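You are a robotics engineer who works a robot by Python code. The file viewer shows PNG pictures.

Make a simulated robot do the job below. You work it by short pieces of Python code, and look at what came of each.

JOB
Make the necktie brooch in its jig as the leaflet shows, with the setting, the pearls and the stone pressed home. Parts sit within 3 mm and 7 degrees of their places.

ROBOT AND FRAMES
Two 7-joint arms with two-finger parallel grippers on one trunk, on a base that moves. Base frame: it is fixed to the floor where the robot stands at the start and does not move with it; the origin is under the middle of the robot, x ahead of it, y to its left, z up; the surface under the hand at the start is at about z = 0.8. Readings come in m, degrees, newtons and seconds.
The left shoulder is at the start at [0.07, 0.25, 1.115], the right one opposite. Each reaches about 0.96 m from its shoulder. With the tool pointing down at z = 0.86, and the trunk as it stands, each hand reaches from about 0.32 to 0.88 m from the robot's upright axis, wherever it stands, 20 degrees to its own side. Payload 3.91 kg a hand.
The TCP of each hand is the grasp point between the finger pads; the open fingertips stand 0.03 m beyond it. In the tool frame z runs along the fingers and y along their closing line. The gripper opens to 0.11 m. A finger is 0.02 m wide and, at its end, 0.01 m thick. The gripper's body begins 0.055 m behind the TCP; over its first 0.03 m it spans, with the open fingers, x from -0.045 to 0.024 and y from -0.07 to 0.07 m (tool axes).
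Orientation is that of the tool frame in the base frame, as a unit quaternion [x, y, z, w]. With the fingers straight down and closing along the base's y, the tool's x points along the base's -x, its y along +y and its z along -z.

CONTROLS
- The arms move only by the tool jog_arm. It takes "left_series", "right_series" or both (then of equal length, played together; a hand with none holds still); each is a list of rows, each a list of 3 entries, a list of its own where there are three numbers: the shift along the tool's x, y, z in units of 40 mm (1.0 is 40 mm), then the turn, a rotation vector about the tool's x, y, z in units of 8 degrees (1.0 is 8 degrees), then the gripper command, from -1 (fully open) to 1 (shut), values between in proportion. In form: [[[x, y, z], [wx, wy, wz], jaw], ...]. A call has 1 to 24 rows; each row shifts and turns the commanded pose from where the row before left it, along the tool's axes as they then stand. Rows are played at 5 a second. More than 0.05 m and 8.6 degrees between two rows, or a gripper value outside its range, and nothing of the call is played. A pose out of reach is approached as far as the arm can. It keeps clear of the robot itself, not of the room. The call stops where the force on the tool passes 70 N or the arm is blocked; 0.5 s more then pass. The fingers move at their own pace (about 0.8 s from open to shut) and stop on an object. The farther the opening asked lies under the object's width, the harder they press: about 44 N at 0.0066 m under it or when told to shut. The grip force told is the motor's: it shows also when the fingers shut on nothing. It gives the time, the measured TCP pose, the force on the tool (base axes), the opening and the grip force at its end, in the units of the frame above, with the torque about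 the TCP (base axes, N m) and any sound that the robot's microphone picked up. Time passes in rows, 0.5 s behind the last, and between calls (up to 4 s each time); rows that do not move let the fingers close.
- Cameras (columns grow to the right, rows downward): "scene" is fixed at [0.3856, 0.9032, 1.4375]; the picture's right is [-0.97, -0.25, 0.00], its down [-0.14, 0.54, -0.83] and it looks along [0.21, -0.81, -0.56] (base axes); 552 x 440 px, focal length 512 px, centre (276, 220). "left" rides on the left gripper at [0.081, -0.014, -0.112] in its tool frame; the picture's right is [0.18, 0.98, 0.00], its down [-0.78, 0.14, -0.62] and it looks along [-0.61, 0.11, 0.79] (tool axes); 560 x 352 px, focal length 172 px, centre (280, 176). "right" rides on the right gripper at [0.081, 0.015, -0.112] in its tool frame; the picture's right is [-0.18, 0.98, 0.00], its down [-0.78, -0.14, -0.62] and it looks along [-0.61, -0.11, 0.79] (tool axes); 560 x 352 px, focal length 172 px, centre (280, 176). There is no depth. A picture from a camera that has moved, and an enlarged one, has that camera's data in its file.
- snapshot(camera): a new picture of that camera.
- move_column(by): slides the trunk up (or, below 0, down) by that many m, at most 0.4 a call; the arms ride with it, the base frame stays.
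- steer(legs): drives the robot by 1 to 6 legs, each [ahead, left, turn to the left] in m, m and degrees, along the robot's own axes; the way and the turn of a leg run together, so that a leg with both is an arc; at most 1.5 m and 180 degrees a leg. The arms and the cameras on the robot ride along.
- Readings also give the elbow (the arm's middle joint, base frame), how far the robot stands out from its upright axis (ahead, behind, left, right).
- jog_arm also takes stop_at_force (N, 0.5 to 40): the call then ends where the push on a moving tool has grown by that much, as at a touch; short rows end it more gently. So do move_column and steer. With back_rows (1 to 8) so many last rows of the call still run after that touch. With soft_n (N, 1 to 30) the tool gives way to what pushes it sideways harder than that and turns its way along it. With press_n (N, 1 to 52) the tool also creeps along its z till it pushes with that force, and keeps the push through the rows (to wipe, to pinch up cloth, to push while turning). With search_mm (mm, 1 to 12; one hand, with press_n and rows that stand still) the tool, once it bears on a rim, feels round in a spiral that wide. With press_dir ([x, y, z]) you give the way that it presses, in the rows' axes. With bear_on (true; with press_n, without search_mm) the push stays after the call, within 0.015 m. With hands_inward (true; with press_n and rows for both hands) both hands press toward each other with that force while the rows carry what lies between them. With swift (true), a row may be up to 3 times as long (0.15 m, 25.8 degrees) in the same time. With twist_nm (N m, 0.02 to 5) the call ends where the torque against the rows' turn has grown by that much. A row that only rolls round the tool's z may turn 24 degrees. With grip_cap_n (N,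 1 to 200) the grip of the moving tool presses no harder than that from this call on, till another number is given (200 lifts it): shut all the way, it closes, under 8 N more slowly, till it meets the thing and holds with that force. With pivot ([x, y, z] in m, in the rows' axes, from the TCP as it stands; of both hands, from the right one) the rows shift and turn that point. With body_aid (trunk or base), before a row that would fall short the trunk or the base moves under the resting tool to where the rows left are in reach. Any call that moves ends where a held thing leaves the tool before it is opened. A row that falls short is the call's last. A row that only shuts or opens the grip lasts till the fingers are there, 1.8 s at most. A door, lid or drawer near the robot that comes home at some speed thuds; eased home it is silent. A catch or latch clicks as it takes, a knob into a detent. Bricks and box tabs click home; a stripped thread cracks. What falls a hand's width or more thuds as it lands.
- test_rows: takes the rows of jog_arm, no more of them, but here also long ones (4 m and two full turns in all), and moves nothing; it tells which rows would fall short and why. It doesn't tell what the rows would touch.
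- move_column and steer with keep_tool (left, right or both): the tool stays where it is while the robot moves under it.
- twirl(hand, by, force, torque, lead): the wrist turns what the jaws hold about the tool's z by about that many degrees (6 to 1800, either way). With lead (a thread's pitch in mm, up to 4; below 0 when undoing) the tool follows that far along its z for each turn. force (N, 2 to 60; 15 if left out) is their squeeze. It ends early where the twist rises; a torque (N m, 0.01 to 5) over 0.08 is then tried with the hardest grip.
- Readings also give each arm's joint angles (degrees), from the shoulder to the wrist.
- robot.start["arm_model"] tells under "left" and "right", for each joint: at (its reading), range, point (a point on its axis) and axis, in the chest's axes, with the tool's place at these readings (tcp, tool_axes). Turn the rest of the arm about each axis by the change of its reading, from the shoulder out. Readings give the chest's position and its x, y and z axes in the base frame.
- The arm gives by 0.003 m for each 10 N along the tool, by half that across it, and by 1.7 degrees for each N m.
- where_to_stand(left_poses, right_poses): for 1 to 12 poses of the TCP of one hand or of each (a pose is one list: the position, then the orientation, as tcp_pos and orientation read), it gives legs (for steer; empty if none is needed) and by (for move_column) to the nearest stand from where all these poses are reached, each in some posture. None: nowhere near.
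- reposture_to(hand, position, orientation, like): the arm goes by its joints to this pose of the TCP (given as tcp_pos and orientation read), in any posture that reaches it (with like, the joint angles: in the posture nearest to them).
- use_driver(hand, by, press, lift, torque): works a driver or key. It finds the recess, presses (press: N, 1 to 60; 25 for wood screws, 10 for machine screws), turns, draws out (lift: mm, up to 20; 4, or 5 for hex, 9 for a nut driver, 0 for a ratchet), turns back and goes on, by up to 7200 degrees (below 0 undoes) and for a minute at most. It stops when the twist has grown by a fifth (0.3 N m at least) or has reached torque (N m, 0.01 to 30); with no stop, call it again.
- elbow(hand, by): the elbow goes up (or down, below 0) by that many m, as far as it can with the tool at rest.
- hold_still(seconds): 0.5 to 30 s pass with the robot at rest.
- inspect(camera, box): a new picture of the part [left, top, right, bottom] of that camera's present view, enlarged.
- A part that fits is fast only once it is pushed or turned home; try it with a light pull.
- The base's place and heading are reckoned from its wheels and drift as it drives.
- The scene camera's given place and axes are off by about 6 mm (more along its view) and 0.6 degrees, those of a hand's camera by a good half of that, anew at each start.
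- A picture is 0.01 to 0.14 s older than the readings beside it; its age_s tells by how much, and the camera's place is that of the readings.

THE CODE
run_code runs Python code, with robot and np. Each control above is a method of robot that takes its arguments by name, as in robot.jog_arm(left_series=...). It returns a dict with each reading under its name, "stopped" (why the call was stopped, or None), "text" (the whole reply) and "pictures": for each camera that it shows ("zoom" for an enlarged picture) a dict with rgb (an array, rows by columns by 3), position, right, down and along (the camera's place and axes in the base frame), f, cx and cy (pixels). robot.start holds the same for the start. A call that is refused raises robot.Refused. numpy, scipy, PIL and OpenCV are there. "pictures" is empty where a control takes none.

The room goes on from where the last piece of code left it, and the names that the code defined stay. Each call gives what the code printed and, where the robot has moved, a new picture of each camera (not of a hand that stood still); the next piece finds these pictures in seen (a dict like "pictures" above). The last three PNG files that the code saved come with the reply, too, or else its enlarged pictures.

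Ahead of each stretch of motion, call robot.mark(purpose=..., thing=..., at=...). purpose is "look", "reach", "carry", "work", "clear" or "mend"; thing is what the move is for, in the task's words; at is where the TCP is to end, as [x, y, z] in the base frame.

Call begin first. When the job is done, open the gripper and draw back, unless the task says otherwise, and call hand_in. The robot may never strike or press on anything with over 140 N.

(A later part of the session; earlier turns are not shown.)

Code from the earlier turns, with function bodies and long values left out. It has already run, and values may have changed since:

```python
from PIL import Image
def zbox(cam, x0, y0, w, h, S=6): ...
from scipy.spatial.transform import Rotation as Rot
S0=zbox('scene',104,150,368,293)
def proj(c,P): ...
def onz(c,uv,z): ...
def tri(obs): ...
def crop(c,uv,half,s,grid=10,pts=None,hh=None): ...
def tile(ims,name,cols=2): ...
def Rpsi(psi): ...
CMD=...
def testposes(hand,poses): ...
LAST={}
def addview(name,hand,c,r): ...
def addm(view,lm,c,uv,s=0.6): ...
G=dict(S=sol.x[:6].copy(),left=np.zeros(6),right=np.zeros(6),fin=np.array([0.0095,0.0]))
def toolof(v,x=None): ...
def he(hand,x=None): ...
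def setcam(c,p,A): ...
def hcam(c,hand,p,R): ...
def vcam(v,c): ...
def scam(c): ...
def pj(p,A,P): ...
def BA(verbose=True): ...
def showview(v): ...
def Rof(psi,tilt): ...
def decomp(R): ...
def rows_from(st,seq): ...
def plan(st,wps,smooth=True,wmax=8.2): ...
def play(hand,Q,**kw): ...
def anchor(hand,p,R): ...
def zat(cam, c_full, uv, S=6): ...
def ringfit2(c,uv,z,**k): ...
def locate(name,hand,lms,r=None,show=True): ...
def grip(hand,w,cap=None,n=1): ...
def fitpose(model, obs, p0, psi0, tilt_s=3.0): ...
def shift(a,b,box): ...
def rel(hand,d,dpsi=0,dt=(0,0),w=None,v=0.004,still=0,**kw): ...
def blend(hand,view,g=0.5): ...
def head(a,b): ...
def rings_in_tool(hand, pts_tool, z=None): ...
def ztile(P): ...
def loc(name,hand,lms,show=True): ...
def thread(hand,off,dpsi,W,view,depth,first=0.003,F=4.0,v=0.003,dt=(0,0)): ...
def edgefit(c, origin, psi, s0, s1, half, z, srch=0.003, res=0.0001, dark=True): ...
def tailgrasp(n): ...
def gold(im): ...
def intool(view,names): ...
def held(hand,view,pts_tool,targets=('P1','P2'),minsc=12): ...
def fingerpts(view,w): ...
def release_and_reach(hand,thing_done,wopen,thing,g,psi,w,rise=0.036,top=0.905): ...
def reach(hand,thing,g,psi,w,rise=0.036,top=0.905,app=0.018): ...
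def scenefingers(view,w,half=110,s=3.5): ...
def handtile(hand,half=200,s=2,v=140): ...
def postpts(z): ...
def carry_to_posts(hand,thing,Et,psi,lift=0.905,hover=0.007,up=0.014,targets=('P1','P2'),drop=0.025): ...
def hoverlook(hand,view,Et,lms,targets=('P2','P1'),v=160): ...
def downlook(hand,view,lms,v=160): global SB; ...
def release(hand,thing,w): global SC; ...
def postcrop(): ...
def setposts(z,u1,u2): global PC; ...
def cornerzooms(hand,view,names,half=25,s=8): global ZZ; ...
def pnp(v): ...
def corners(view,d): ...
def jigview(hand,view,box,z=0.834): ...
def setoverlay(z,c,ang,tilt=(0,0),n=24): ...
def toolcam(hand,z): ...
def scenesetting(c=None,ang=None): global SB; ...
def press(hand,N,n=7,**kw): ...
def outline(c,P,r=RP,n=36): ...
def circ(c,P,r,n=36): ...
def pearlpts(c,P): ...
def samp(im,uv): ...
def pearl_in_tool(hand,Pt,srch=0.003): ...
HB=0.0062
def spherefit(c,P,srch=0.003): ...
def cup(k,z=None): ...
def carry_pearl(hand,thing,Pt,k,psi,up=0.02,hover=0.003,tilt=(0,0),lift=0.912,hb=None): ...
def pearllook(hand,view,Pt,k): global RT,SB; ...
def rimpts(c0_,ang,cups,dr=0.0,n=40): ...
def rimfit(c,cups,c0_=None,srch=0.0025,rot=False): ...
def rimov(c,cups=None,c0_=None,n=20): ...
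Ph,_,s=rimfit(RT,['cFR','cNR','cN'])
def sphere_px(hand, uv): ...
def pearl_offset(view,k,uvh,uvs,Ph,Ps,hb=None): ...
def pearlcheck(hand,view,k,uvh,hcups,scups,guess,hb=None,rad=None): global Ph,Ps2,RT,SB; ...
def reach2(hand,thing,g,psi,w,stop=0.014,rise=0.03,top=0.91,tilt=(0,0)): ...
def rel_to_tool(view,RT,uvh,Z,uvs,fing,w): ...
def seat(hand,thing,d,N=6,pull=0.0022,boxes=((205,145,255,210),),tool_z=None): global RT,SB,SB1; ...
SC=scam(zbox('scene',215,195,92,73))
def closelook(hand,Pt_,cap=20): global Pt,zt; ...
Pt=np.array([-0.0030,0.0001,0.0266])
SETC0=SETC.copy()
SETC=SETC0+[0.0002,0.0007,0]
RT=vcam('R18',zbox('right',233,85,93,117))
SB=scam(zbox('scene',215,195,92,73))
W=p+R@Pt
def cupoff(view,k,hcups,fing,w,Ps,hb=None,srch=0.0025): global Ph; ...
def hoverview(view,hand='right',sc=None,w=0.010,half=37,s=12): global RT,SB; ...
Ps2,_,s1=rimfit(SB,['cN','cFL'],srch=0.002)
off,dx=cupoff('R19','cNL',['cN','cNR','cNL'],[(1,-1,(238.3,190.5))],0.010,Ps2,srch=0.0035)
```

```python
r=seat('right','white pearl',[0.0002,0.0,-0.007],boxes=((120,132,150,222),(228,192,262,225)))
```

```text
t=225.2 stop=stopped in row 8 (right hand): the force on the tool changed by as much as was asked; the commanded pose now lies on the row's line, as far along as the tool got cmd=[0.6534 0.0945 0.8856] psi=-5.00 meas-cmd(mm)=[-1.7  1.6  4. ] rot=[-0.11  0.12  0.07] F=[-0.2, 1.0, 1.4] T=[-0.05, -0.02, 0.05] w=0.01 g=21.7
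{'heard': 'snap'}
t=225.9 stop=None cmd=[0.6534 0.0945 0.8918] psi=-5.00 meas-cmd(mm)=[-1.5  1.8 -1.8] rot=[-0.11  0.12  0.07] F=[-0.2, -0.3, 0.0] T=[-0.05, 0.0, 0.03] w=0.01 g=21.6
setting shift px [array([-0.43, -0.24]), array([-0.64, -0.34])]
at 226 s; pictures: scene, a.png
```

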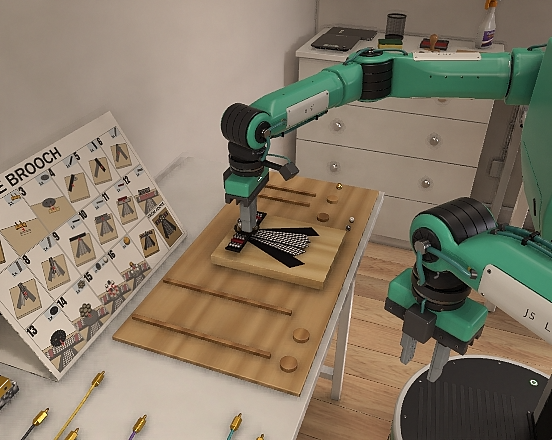

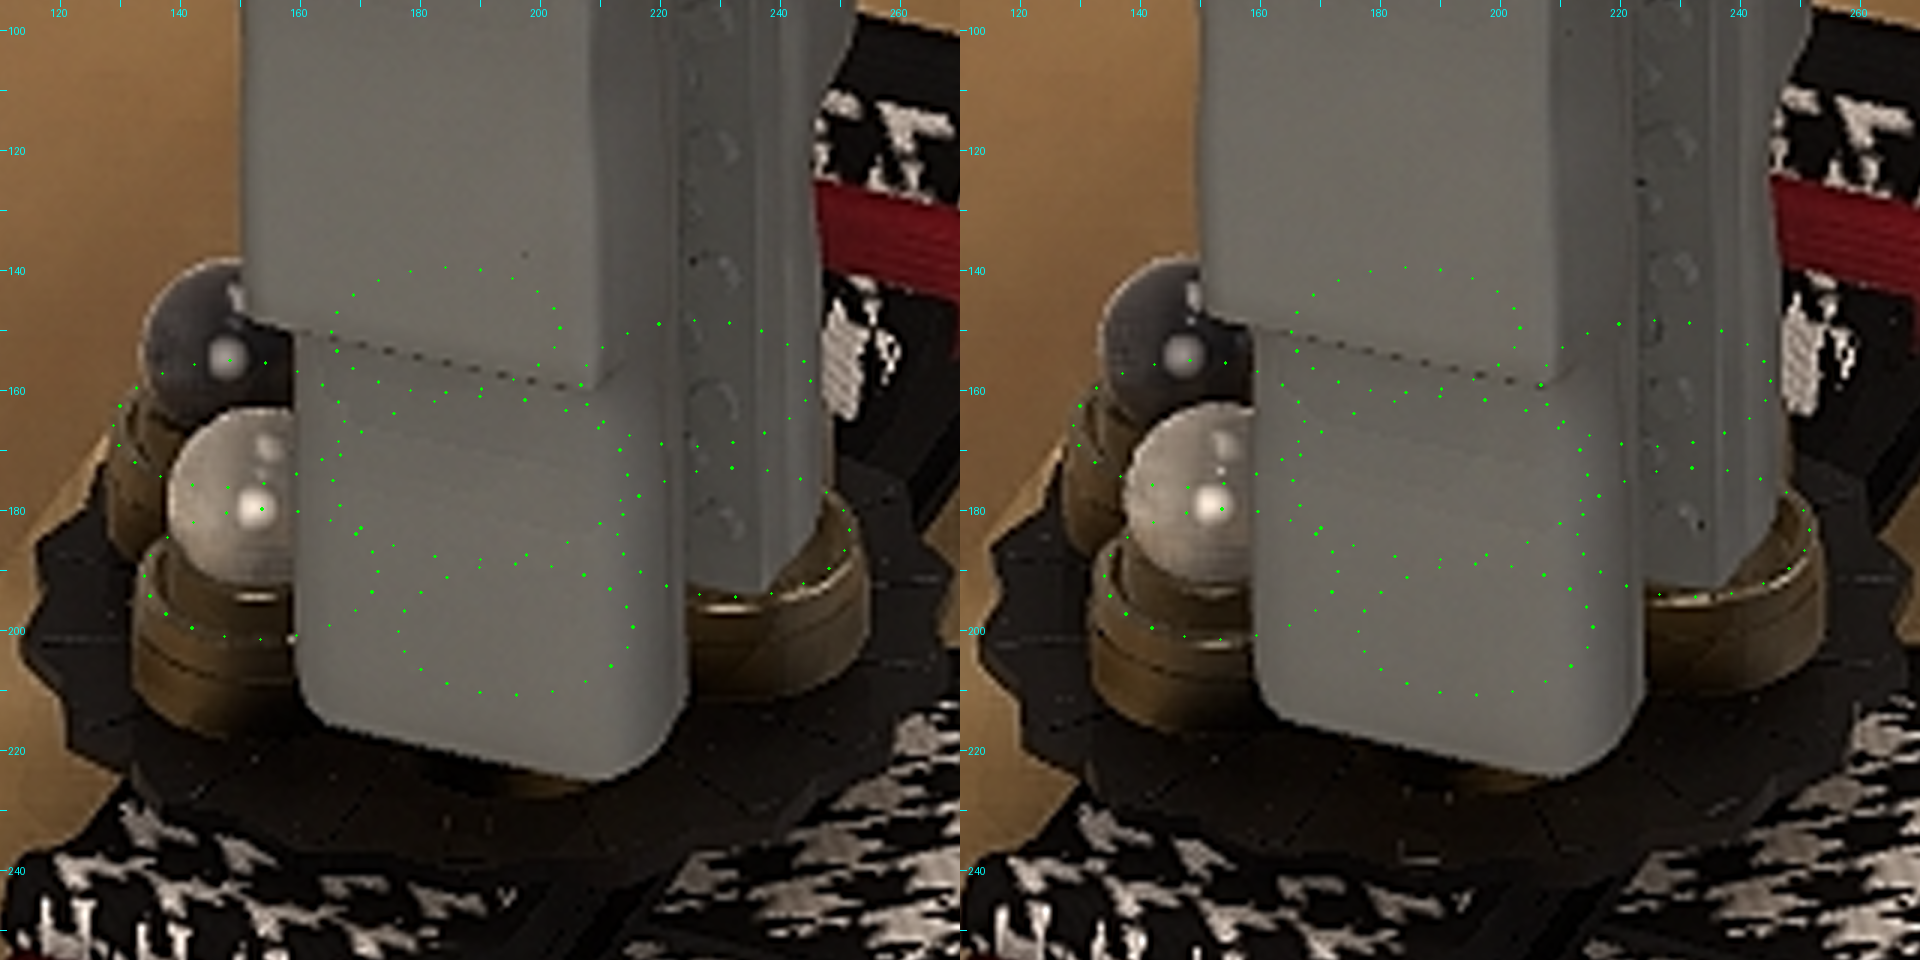

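```python
SB1=SB
r=rel('right',[0,0,0.0013],v=0.001)
SB=scam(zbox('scene',215,195,92,73))
print([np.round(shift(SB1,SB,b)[0],2) for b in ((120,132,150,222),(228,192,262,225),(165,130,215,170))])
wp2=np.array([0.7424,-0.1483,0.8156]); Z=ztile(wp2)
tile([crop(SB,proj(SB,SETC),75,6,pts=rimov(SB)),crop(Z,proj(Z,wp2)+[30,0],90,5,pts=pearlpts(Z,wp2))],'a.png')
```

```text
t=226.3 stop=None cmd=[0.6534 0.0945 0.8931] psi=-5.00 meas-cmd(mm)=[-1.2  1.  -1.3] rot=[-0.11  0.12  0.07] F=[-1.2, -0.3, -1.0] T=[-0.02, 0.06, 0.0] w=0.01 g=21.3
[array([-0.32, -3.3 ]), array([ 0.01, -2.7 ]), array([-1.11, -5.7 ])]
at 226 s; pictures: scene, a.png
```

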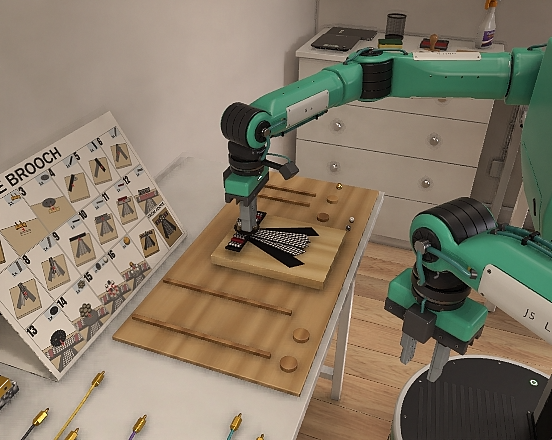

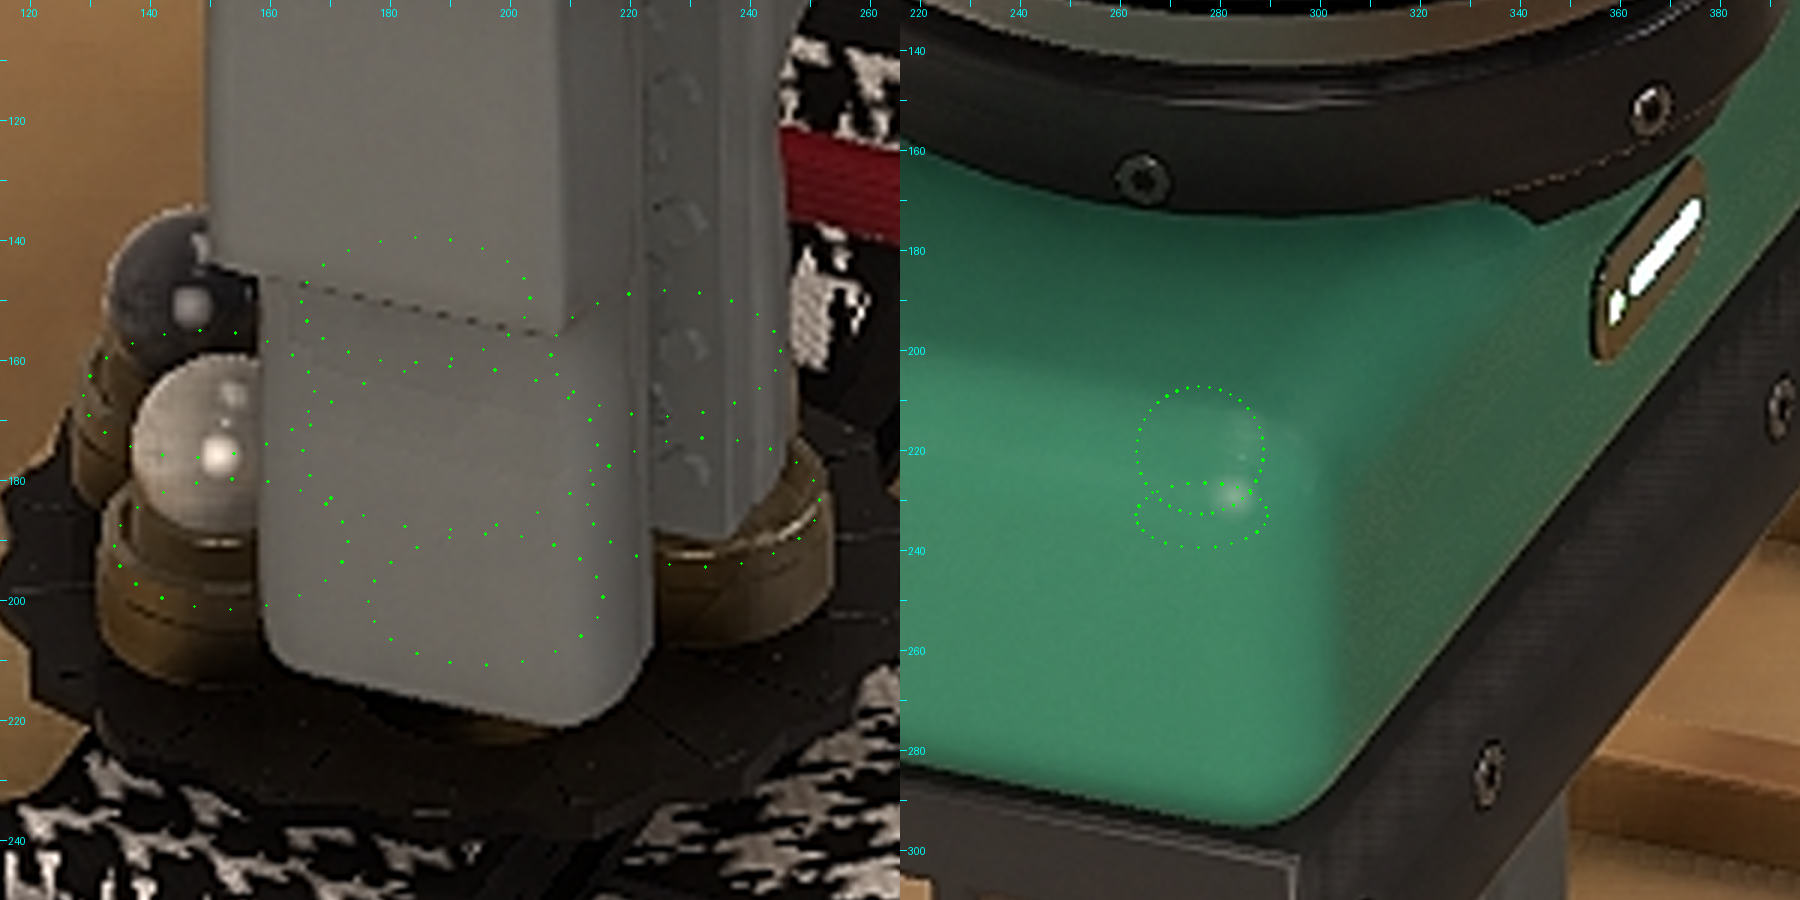

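```python
c0=loc('R20','right',[],False)
RT=vcam('R20',zbox('right',95,165,93,58))
for n in ['S0','S1','S2','S3','S9','SC0','R1','R2','m','SA','SD']:
    v=globals().get(n)
    if isinstance(v,dict) and 'rgb' in v: print(n,v['rgb'].shape,v['f'],np.round(v['position'],3))
ims=[crop(RT,(280,176),280,1.7,hh=176,pts=pearlpts(RT,wp2),grid=20)]
ims.append(crop(scam(S0),proj(scam(S0),wp2)+[10,0],30,15,hh=20,grid=5))
tile(ims,'a.png')
```

```text
R20 true [0.652  0.0952 0.892 ] -cam [ 0.3  0.5 -0.3] [-0.   -0.    0.01] -tcp [-0.2 -0.3  0.2] -cmd [-1.4  0.7 -1.1] [-0.1   0.12  0.01]
   res []
S0 (1760, 2208, 3) 3070.1 [0.386 0.903 1.438]
S1 (440, 552, 3) 3070.1 [0.386 0.903 1.438]
S2 (440, 552, 3) 3070.1 [0.386 0.903 1.438]
S3 (440, 552, 3) 3070.1 [0.386 0.903 1.438]
S9 (440, 552, 3) 3070.1 [0.386 0.903 1.438]
SC0 (440, 552, 3) 511.7 [0.386 0.903 1.438]
R1 (1056, 1120, 3) 1028.4 [ 0.408 -0.099  1.194]
R2 (1056, 1120, 3) 1028.4 [ 0.408 -0.099  1.194]
SA (440, 552, 3) 3070.1 [0.386 0.903 1.438]
SD (440, 1104, 3) 3070.1 [0.384 0.914 1.444]
at 226 s; pictures: a.png
```

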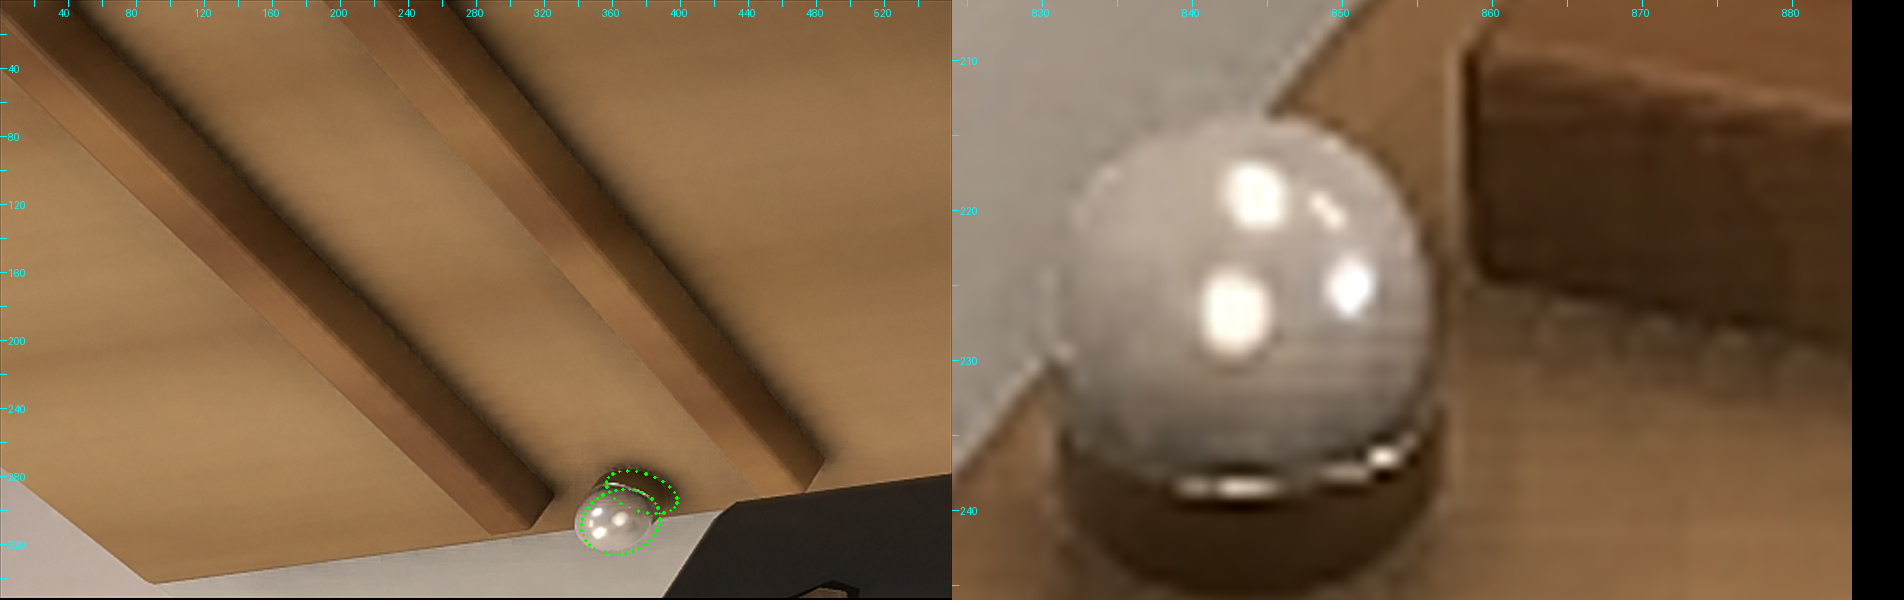

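```python
cs=scam(S0)
Pp,e=tri([(RT,np.array([361.0,306.0])),(cs,np.array([843.2,226.3]))]); print('pearl',Pp,e, onz(cs,np.array([843.2,226.3]),0.8156))
A,e=tri([(RT,np.array([326.5,291.5])),(cs,np.array([858.8,224.5]))]); print('railA',A,e)
zb=Pp[2]-HB
for nm,uv,z in [('A bot',(326.5,291.5),zb),('A top',(312,310.5),zb+0.008),('A top far',(290,314),zb+0.008),('B bot',(486,270),zb),('B top',(474,289),zb+0.008),('B top far',(449,293),zb+0.008),('A bot2',(40,0),zb)]:
    q=onz(RT,np.array(uv,float),z)-Pp; print(nm,np.round(Rot.from_euler('z',5,degrees=True).apply(q)*1000,1))
Image.fromarray(np.array(crop(cs,(880,235),90,5,grid=10))).save('a.png')
```

```text
pearl [ 0.7444 -0.1534  0.8125] [array([ 0.3, -0.5]), array([-0.1, -0.3])] [ 0.7424 -0.1478  0.8156]
railA [ 0.7426 -0.1689  0.8052] [array([ 0.2, -0.3]), array([-0. , -0.2])]
A bot [ -1.3 -14.3  -6.2]
A top [ -2.4 -12.8   1.8]
A top far [ -2.1 -20.    1.8]
B bot [-1.5 36.8 -6.2]
B top [-2.6 37.9  1.8]
B top far [-2.3 30.   1.8]
A bot2 [-106.   -14.    -6.2]
at 226 s; pictures: a.png
```

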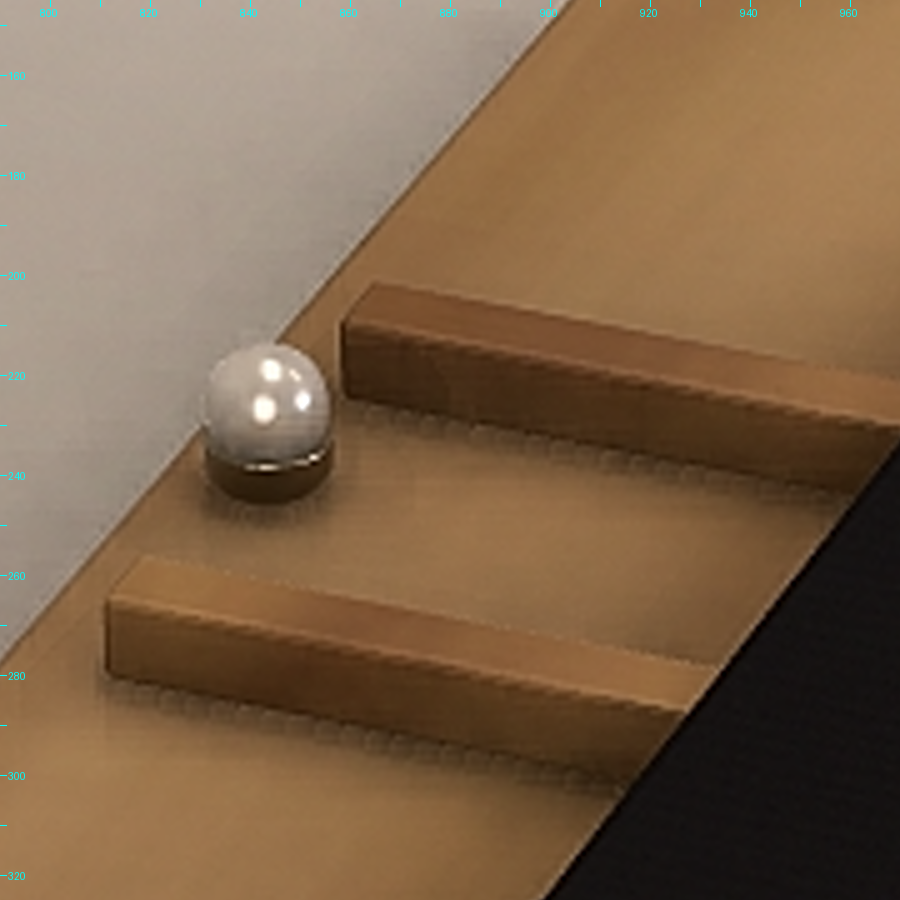

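```python
def letgo(hand,thing,down=0.0018,w=0.017):
    global SC
    p=CMD[hand]['p']; robot.mark(purpose='clear',thing=thing,at=[float(p[0]),float(p[1]),float(p[2]+0.03)])
    if down: rel(hand,[0,0,-down],v=0.002)
    r=grip(hand,w); SC=scam(zbox('scene',215,195,92,73)); return r
wp2=np.array([0.7424,-0.1478,0.8156])
g=wp2-Rpsi(-106)@np.array([0.0025,0,0.0272]); print(g)
testposes('right',[(g+[0,0,0.02],-106),(g,-106),(cup('cFR')+[0,0,0.035],-110)])
letgo('right','white pearl',0.002)
r=reach2('right','white pearl',g,-106,0.022)
def picklook(view,hand,Wp,half=56,s=8,dy=-15):
    global RT,Z,SC
    c0=loc(view,hand,[],False); w=LAST['r'][hand+'_gripper_width']
    RT=vcam(view,zbox(hand,233,85,93,117)); Z=ztile(Wp); p,R=toolof(view)
    print('hand px',np.round(proj(RT,Wp),1),'scene px',np.round(proj(Z,Wp),1),'fingers',[(sx,sy,np.round(proj(Z,p+R@np.array([sx*G['fin'][0],sy*(w/2+G['fin'][1]),0.03])),1)) for sx in(-1,1) for sy in (-1,1)])
    tile([crop(RT,proj(RT,Wp)+[0,10],130,3.4,grid=20,pts=pearlpts(RT,Wp)),crop(Z,proj(Z,Wp)+[0,dy],half,s,pts=pearlpts(Z,Wp)+[proj(Z,P) for P in fingerpts(view,w)])],'a.png')
picklook('R21','right',wp2)
SC=scam(zbox('scene',215,195,92,73)); crop(SC,proj(SC,SETC),80,6,pts=rimov(SC)).save('b.png')
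```

```text
[ 0.7417 -0.1502  0.8428]
every row is in reach
t=226.8 stop=None cmd=[0.6534 0.0945 0.8911] psi=-5.00 meas-cmd(mm)=[-1.7  1.3  0.5] rot=[-0.11  0.12  0.07] F=[-0.4, -1.2, 0.8] T=[-0.02, 0.01, 0.01] w=0.01 g=21.4
t=227.4 stop=None cmd=[0.6534 0.0945 0.8911] psi=-5.00 meas-cmd(mm)=[-1.5  1.2  0.5] rot=[-0.01 -0.23 -0.04] F=[0.0, 0.2, 0.1] T=[0.01, -0.01, -0.02] w=0.0168 g=0.0
{'left_mean force': [0.0, -0.08, -0.02], 'right_mean force': [-0.18, 0.04, 0.25]}
t=231.5 stop=None cmd=[ 0.7417 -0.1502  0.8568] psi=-106.00 meas-cmd(mm)=[-1.1  1.4  0.4] rot=[0.09 0.07 0.47] F=[-0.6, 0.7, 0.1] T=[0.04, 0.03, 0.0] w=0.0206 g=0.1
R21 true [ 0.741  -0.149   0.8573] -cam [-0.7  0.4 -0.1] [-0.01  0.    0.  ] -tcp [ 0.4 -0.2  0.1] -cmd [-0.7  1.2  0.5] [0.23 0.05 0.45]
   res []
hand px [287.6 354.6] scene px [276.3 220. ] fingers [(-1, -1, array([314.8, 191.9])), (-1, 1, array([270.5, 178.5])), (1, -1, array([289.1, 211.1])), (1, 1, array([244.5, 197.4]))]
at 232 s; pictures: scene, right, a.png, b.png
```

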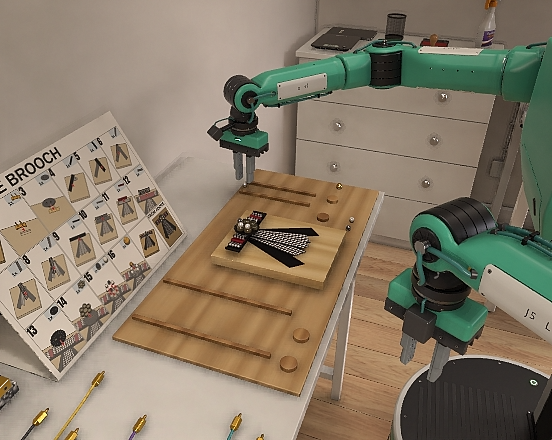

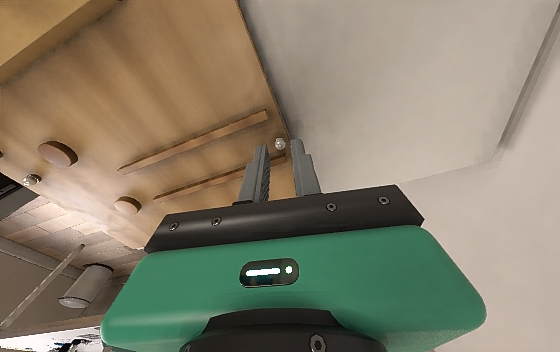

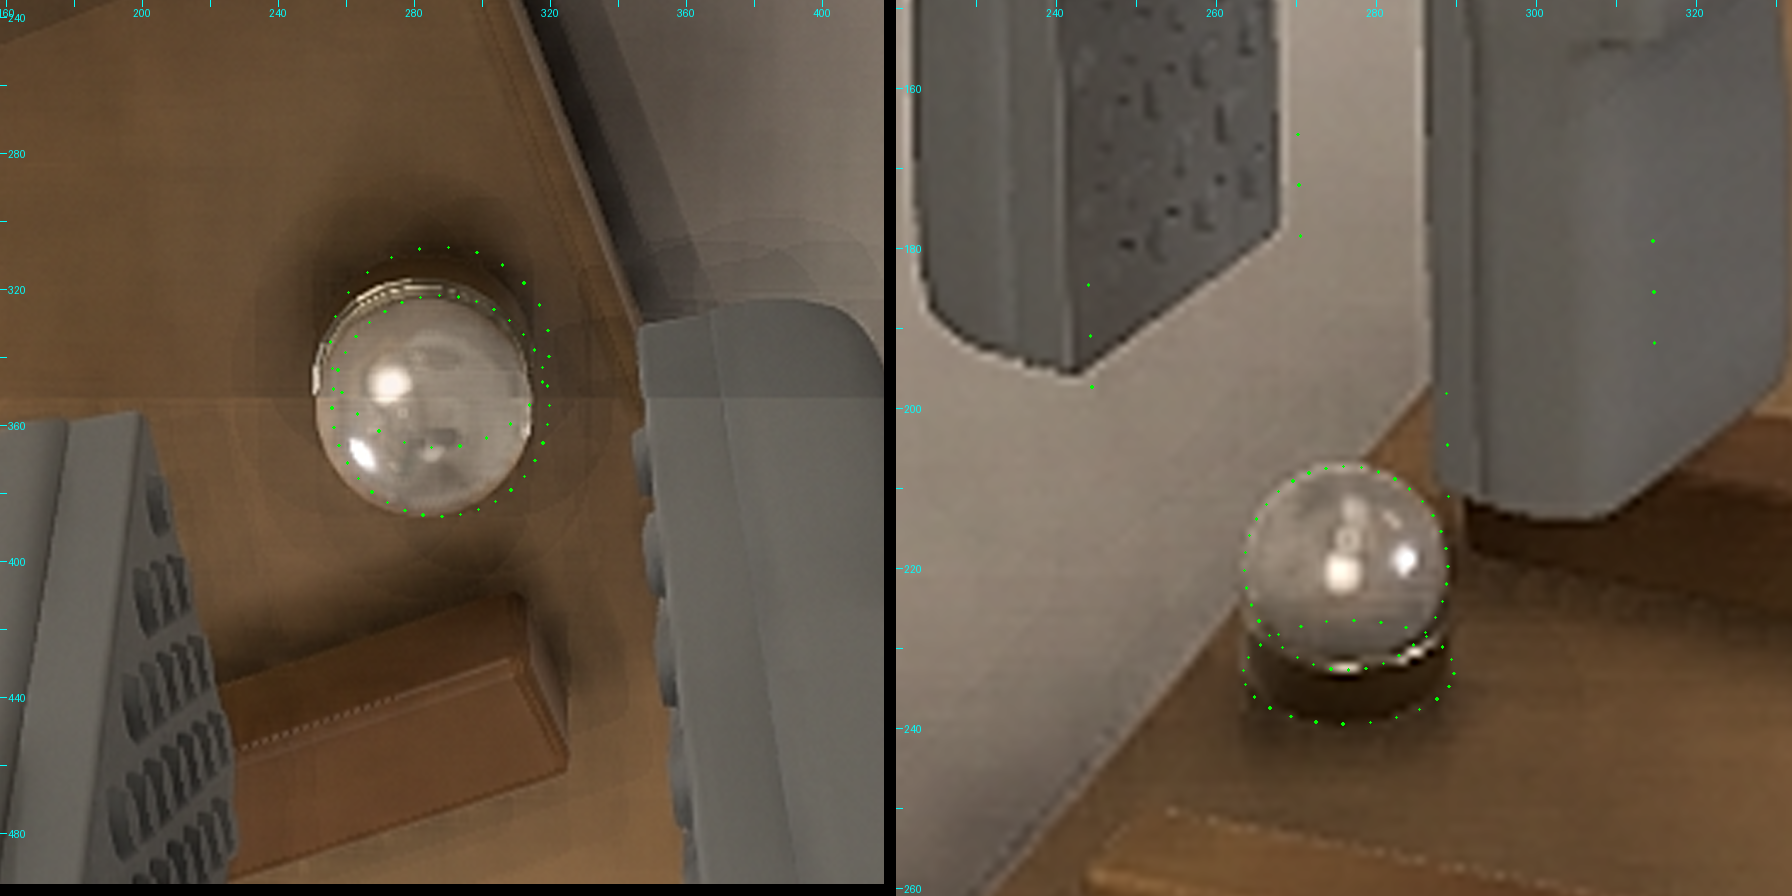

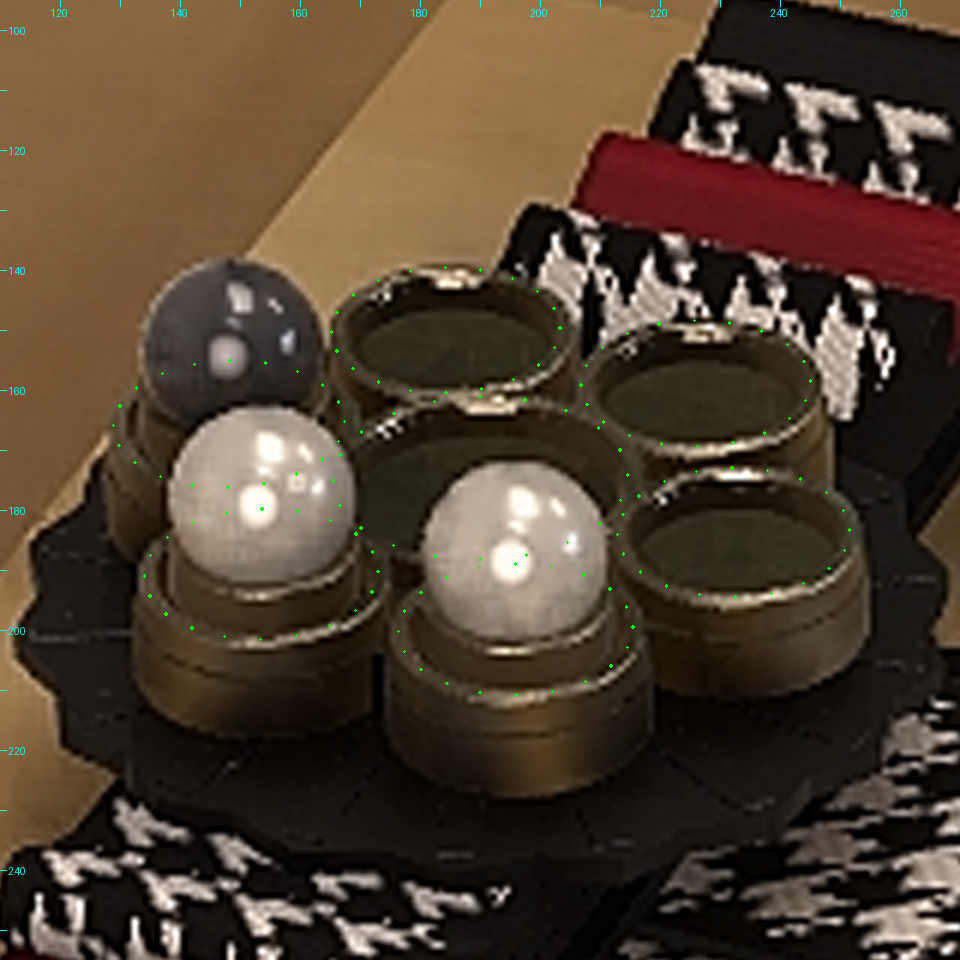

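```python
W,Pt_,dx=rel_to_tool('R21',RT,(283.0,354.8),Z,(276.1,219.6),[(1,1,(242.3,196.2)),(1,-1,(287.2,209.8)),(-1,1,(268.2,177.6))],0.0206)
p,R=toolof('R21'); d=R@(Pt_-np.array([0.0023,0,0.0271])); print(d*1000); wp2=W
r=rel('right',d,v=0.005,stop_at_force=5)
picklook('R22','right',wp2,dy=0)
```

```text
hand shift [0.85 0.04 0.42] W [ 0.7425 -0.1475  0.8159] in tool [ 1.41  0.28 41.84] res [ 0.2  0.1 -0.2  0.1  0.4 -0.2 -0.2  0.1 -0.1  0.1  0.6  0.   0.3]
[  0.0144  -0.8734 -14.7428]
t=232.5 stop=None cmd=[ 0.7417 -0.1511  0.8421] psi=-106.00 meas-cmd(mm)=[0.3 3.4 0.1] rot=[ 0.11  0.23 -0.26] F=[-0.1, -0.6, -1.0] T=[0.02, 0.0, -0.02] w=0.0206 g=0.0
R22 true [ 0.7419 -0.1479  0.8422] -cam [0.2 0.3 0.1] [-0.    0.01 -0.01] -tcp [-0.1 -0.2 -0. ] -cmd [0.2 3.2 0.1] [ 0.15  0.15 -0.11]
   res []
hand px [286.2 407.3] scene px [275.9 220. ] fingers [(-1, -1, array([312.8, 225. ])), (-1, 1, array([269. , 211.3])), (1, -1, array([286.7, 244.5])), (1, 1, array([242.7, 230.5]))]
at 233 s; pictures: scene, right, a.png
```

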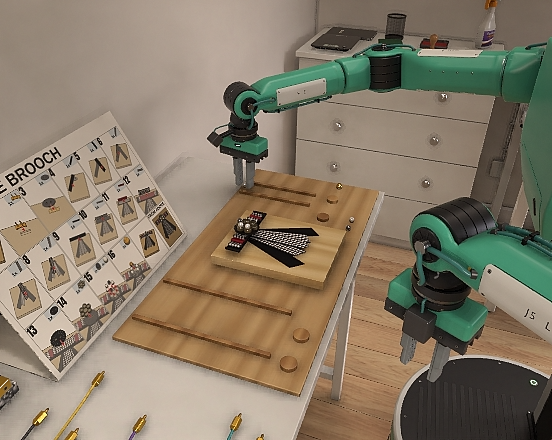

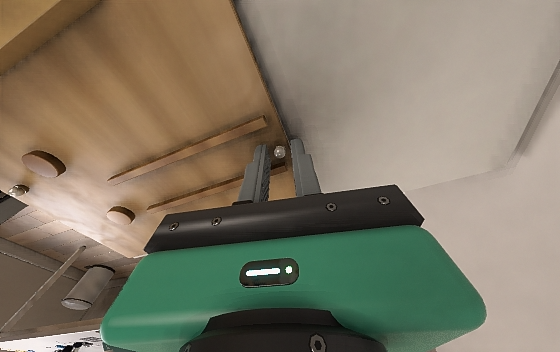

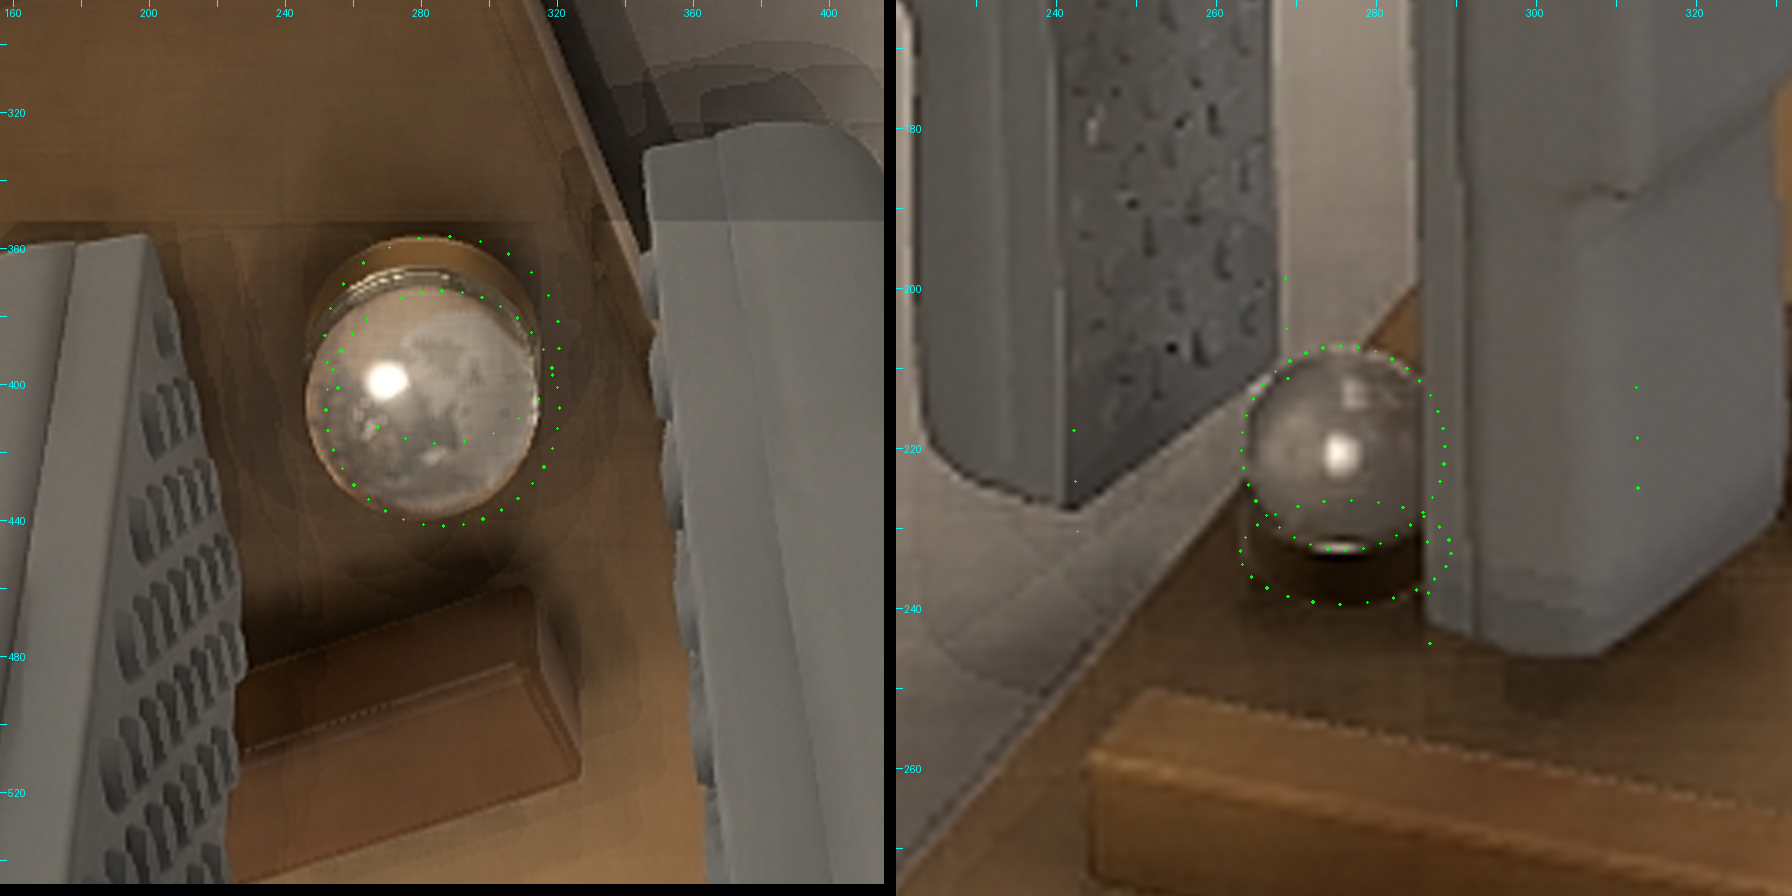

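```python
W,Pt_,dx=rel_to_tool('R22',RT,(280.3,405.0),Z,(275.7,219.6),[(1,1,(241.9,227.9)),(1,-1,(286.3,241.7))],0.0206)
p,R=toolof('R22'); d=R@(Pt_-np.array([0.0024,0,0.0271])); d[2]=0; print(d*1000)
r=rel('right',d,v=0.002,stop_at_force=4)
r=closelook('right',np.array([0.0024,0,Pt_[2]]))
im1=Image.open('a.png').copy(); Z=ztile(wp2); tile([im1,crop(Z,proj(Z,wp2),55,8)],'a.png')
```

```text
hand shift [ 0.45 -0.37  0.87] W [ 0.7423 -0.1473  0.8164] in tool [ 0.87 -0.27 26.64] res [-0.   0.2 -0.4  0.3  0.5 -0.3  0.1 -0.3  0.3 -0.3  0.6]
[-0.6782 -1.3978  0.    ]
t=233.1 stop=None cmd=[ 0.741  -0.1525  0.8421] psi=-106.00 meas-cmd(mm)=[-1.4  2.4  0.4] rot=[ 0.18  0.14 -0.26] F=[0.2, 0.1, -0.6] T=[-0.02, 0.02, -0.03] w=0.0206 g=0.1
t=234.0 stop=None cmd=[ 0.741  -0.1525  0.8421] psi=-106.00 meas-cmd(mm)=[-0.8  2.1  1. ] rot=[ 0.07 -0.09 -0.1 ] F=[-0.5, 0.3, 1.0] T=[0.0, -0.02, 0.02] w=0.0093 g=20.0
{'left_mean force': [0.03, 0.03, -0.14], 'right_mean force': [0.1, -0.12, 0.41]}
[280.4034 215.8611]
at 234 s; pictures: scene, right, a.png
```

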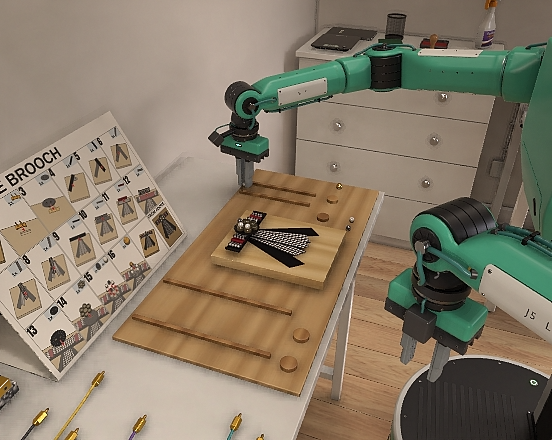

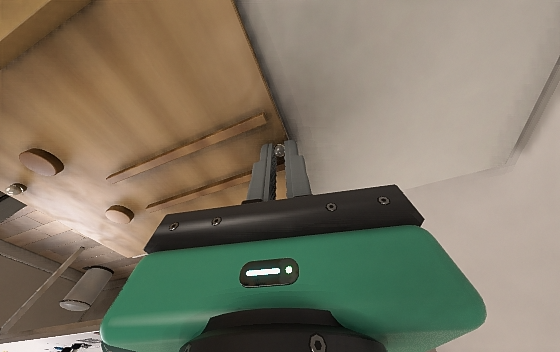

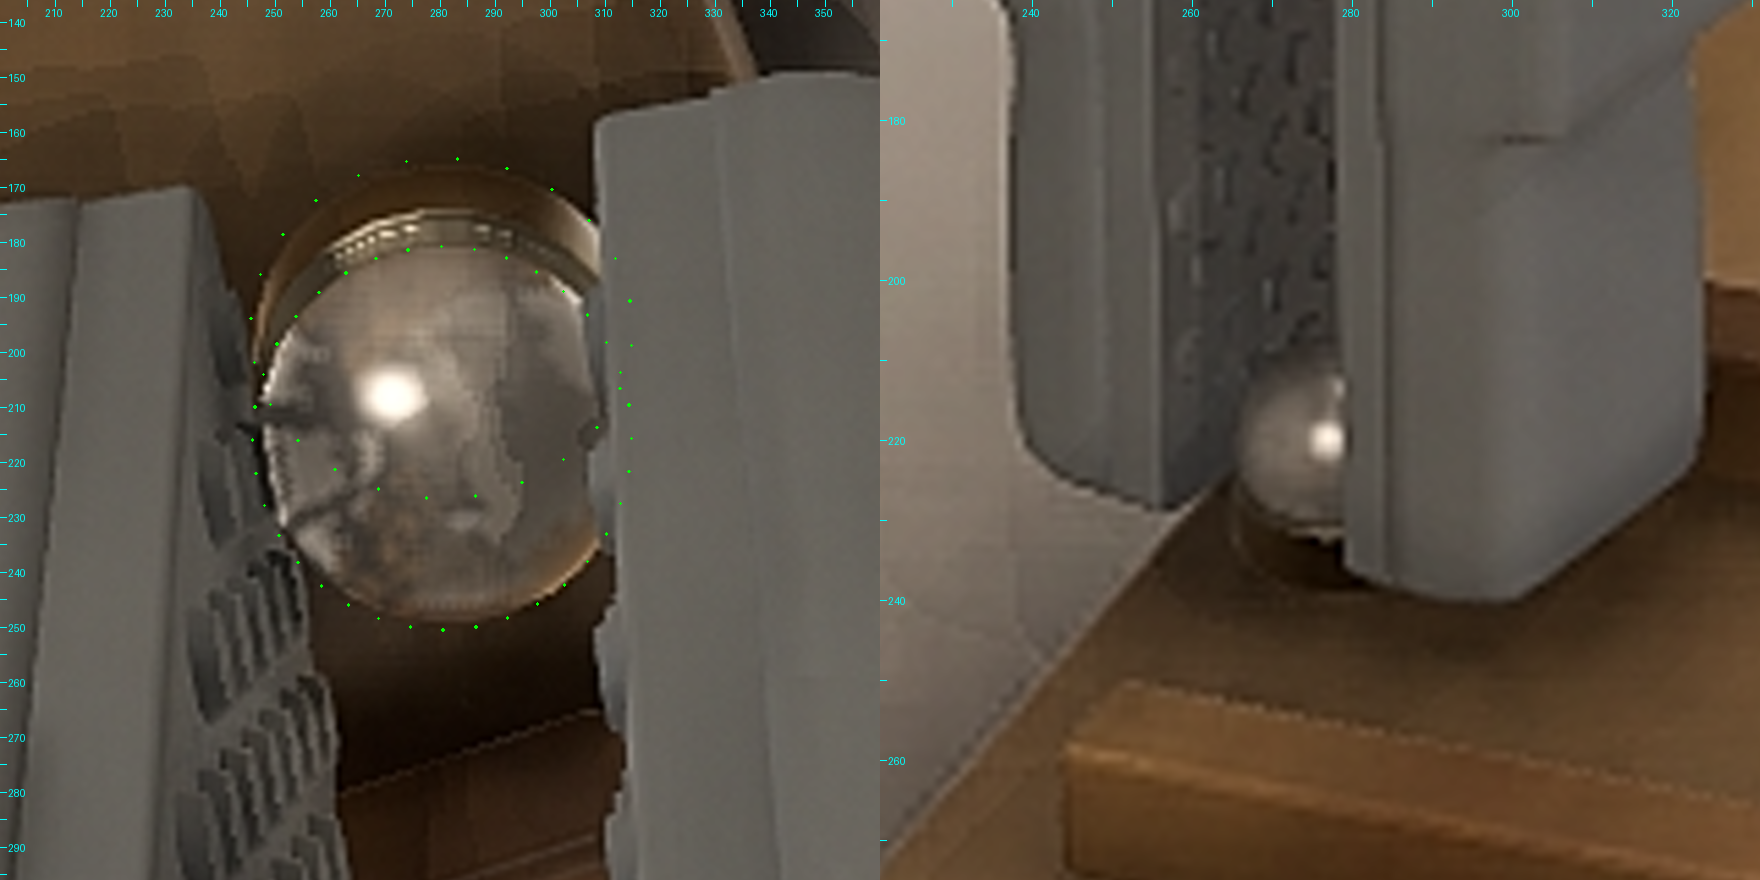

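```python
c0=loc('R23','right',[],False); RT=vcam('R23',zbox('right',233,115,93,58)); uvh=(281.2,215.0)
W,Pt,dx=rel_to_tool('R23',RT,uvh,Z,(277.7,219.3),[(1,1,(256.5,229.0)),(1,-1,(279.2,236.0))],0.0093)
blend('right','R23',0.5)
r=carry_pearl('right','white pearl',Pt,'cFR',-112,up=0.02,hover=0.005)
hoverview('R24',w=0.0093,half=55,s=8)
```

```text
R23 true [ 0.7406 -0.1504  0.8432] -cam [-0.7 -0.  -0.1] [ 0.    0.   -0.01] -tcp [0.4 0.  0.1] -cmd [-0.4  2.1  1.1] [ 0.06 -0.09  0.02]
   res []
hand shift [0.53 0.12 0.14] W [ 0.7419 -0.1482  0.816 ] in tool [ 2.17  0.09 27.3 ] res [ 0.6  0.1 -0.5 -0.   0.1 -0.   0.  -0.   0.4  0.1  0.1]
t=237.4 stop=None cmd=[0.6679 0.0659 0.897 ] psi=-112.00 meas-cmd(mm)=[-1.   0.6 -0.9] rot=[ 0.06 -0.09  0.24] F=[0.2, -0.2, 0.5] T=[-0.02, 0.0, 0.03] w=0.0093 g=20.2
R24 true [0.667  0.0666 0.8962] -cam [-0.1 -0.1 -0.2] [-0.01  0.01  0.01] -tcp [0.1 0.1 0.1] -cmd [-0.9  0.7 -0.8] [ 0.21 -0.15  0.13]
   res []
fingers [(-1, -1, array([219.5, 123.6])), (-1, 1, array([195.5, 113.3])), (1, -1, array([183.5, 147.6])), (1, 1, array([159.4, 137. ]))] pearl [185.2 126.3]
at 237 s; pictures: scene, right, a.png
```

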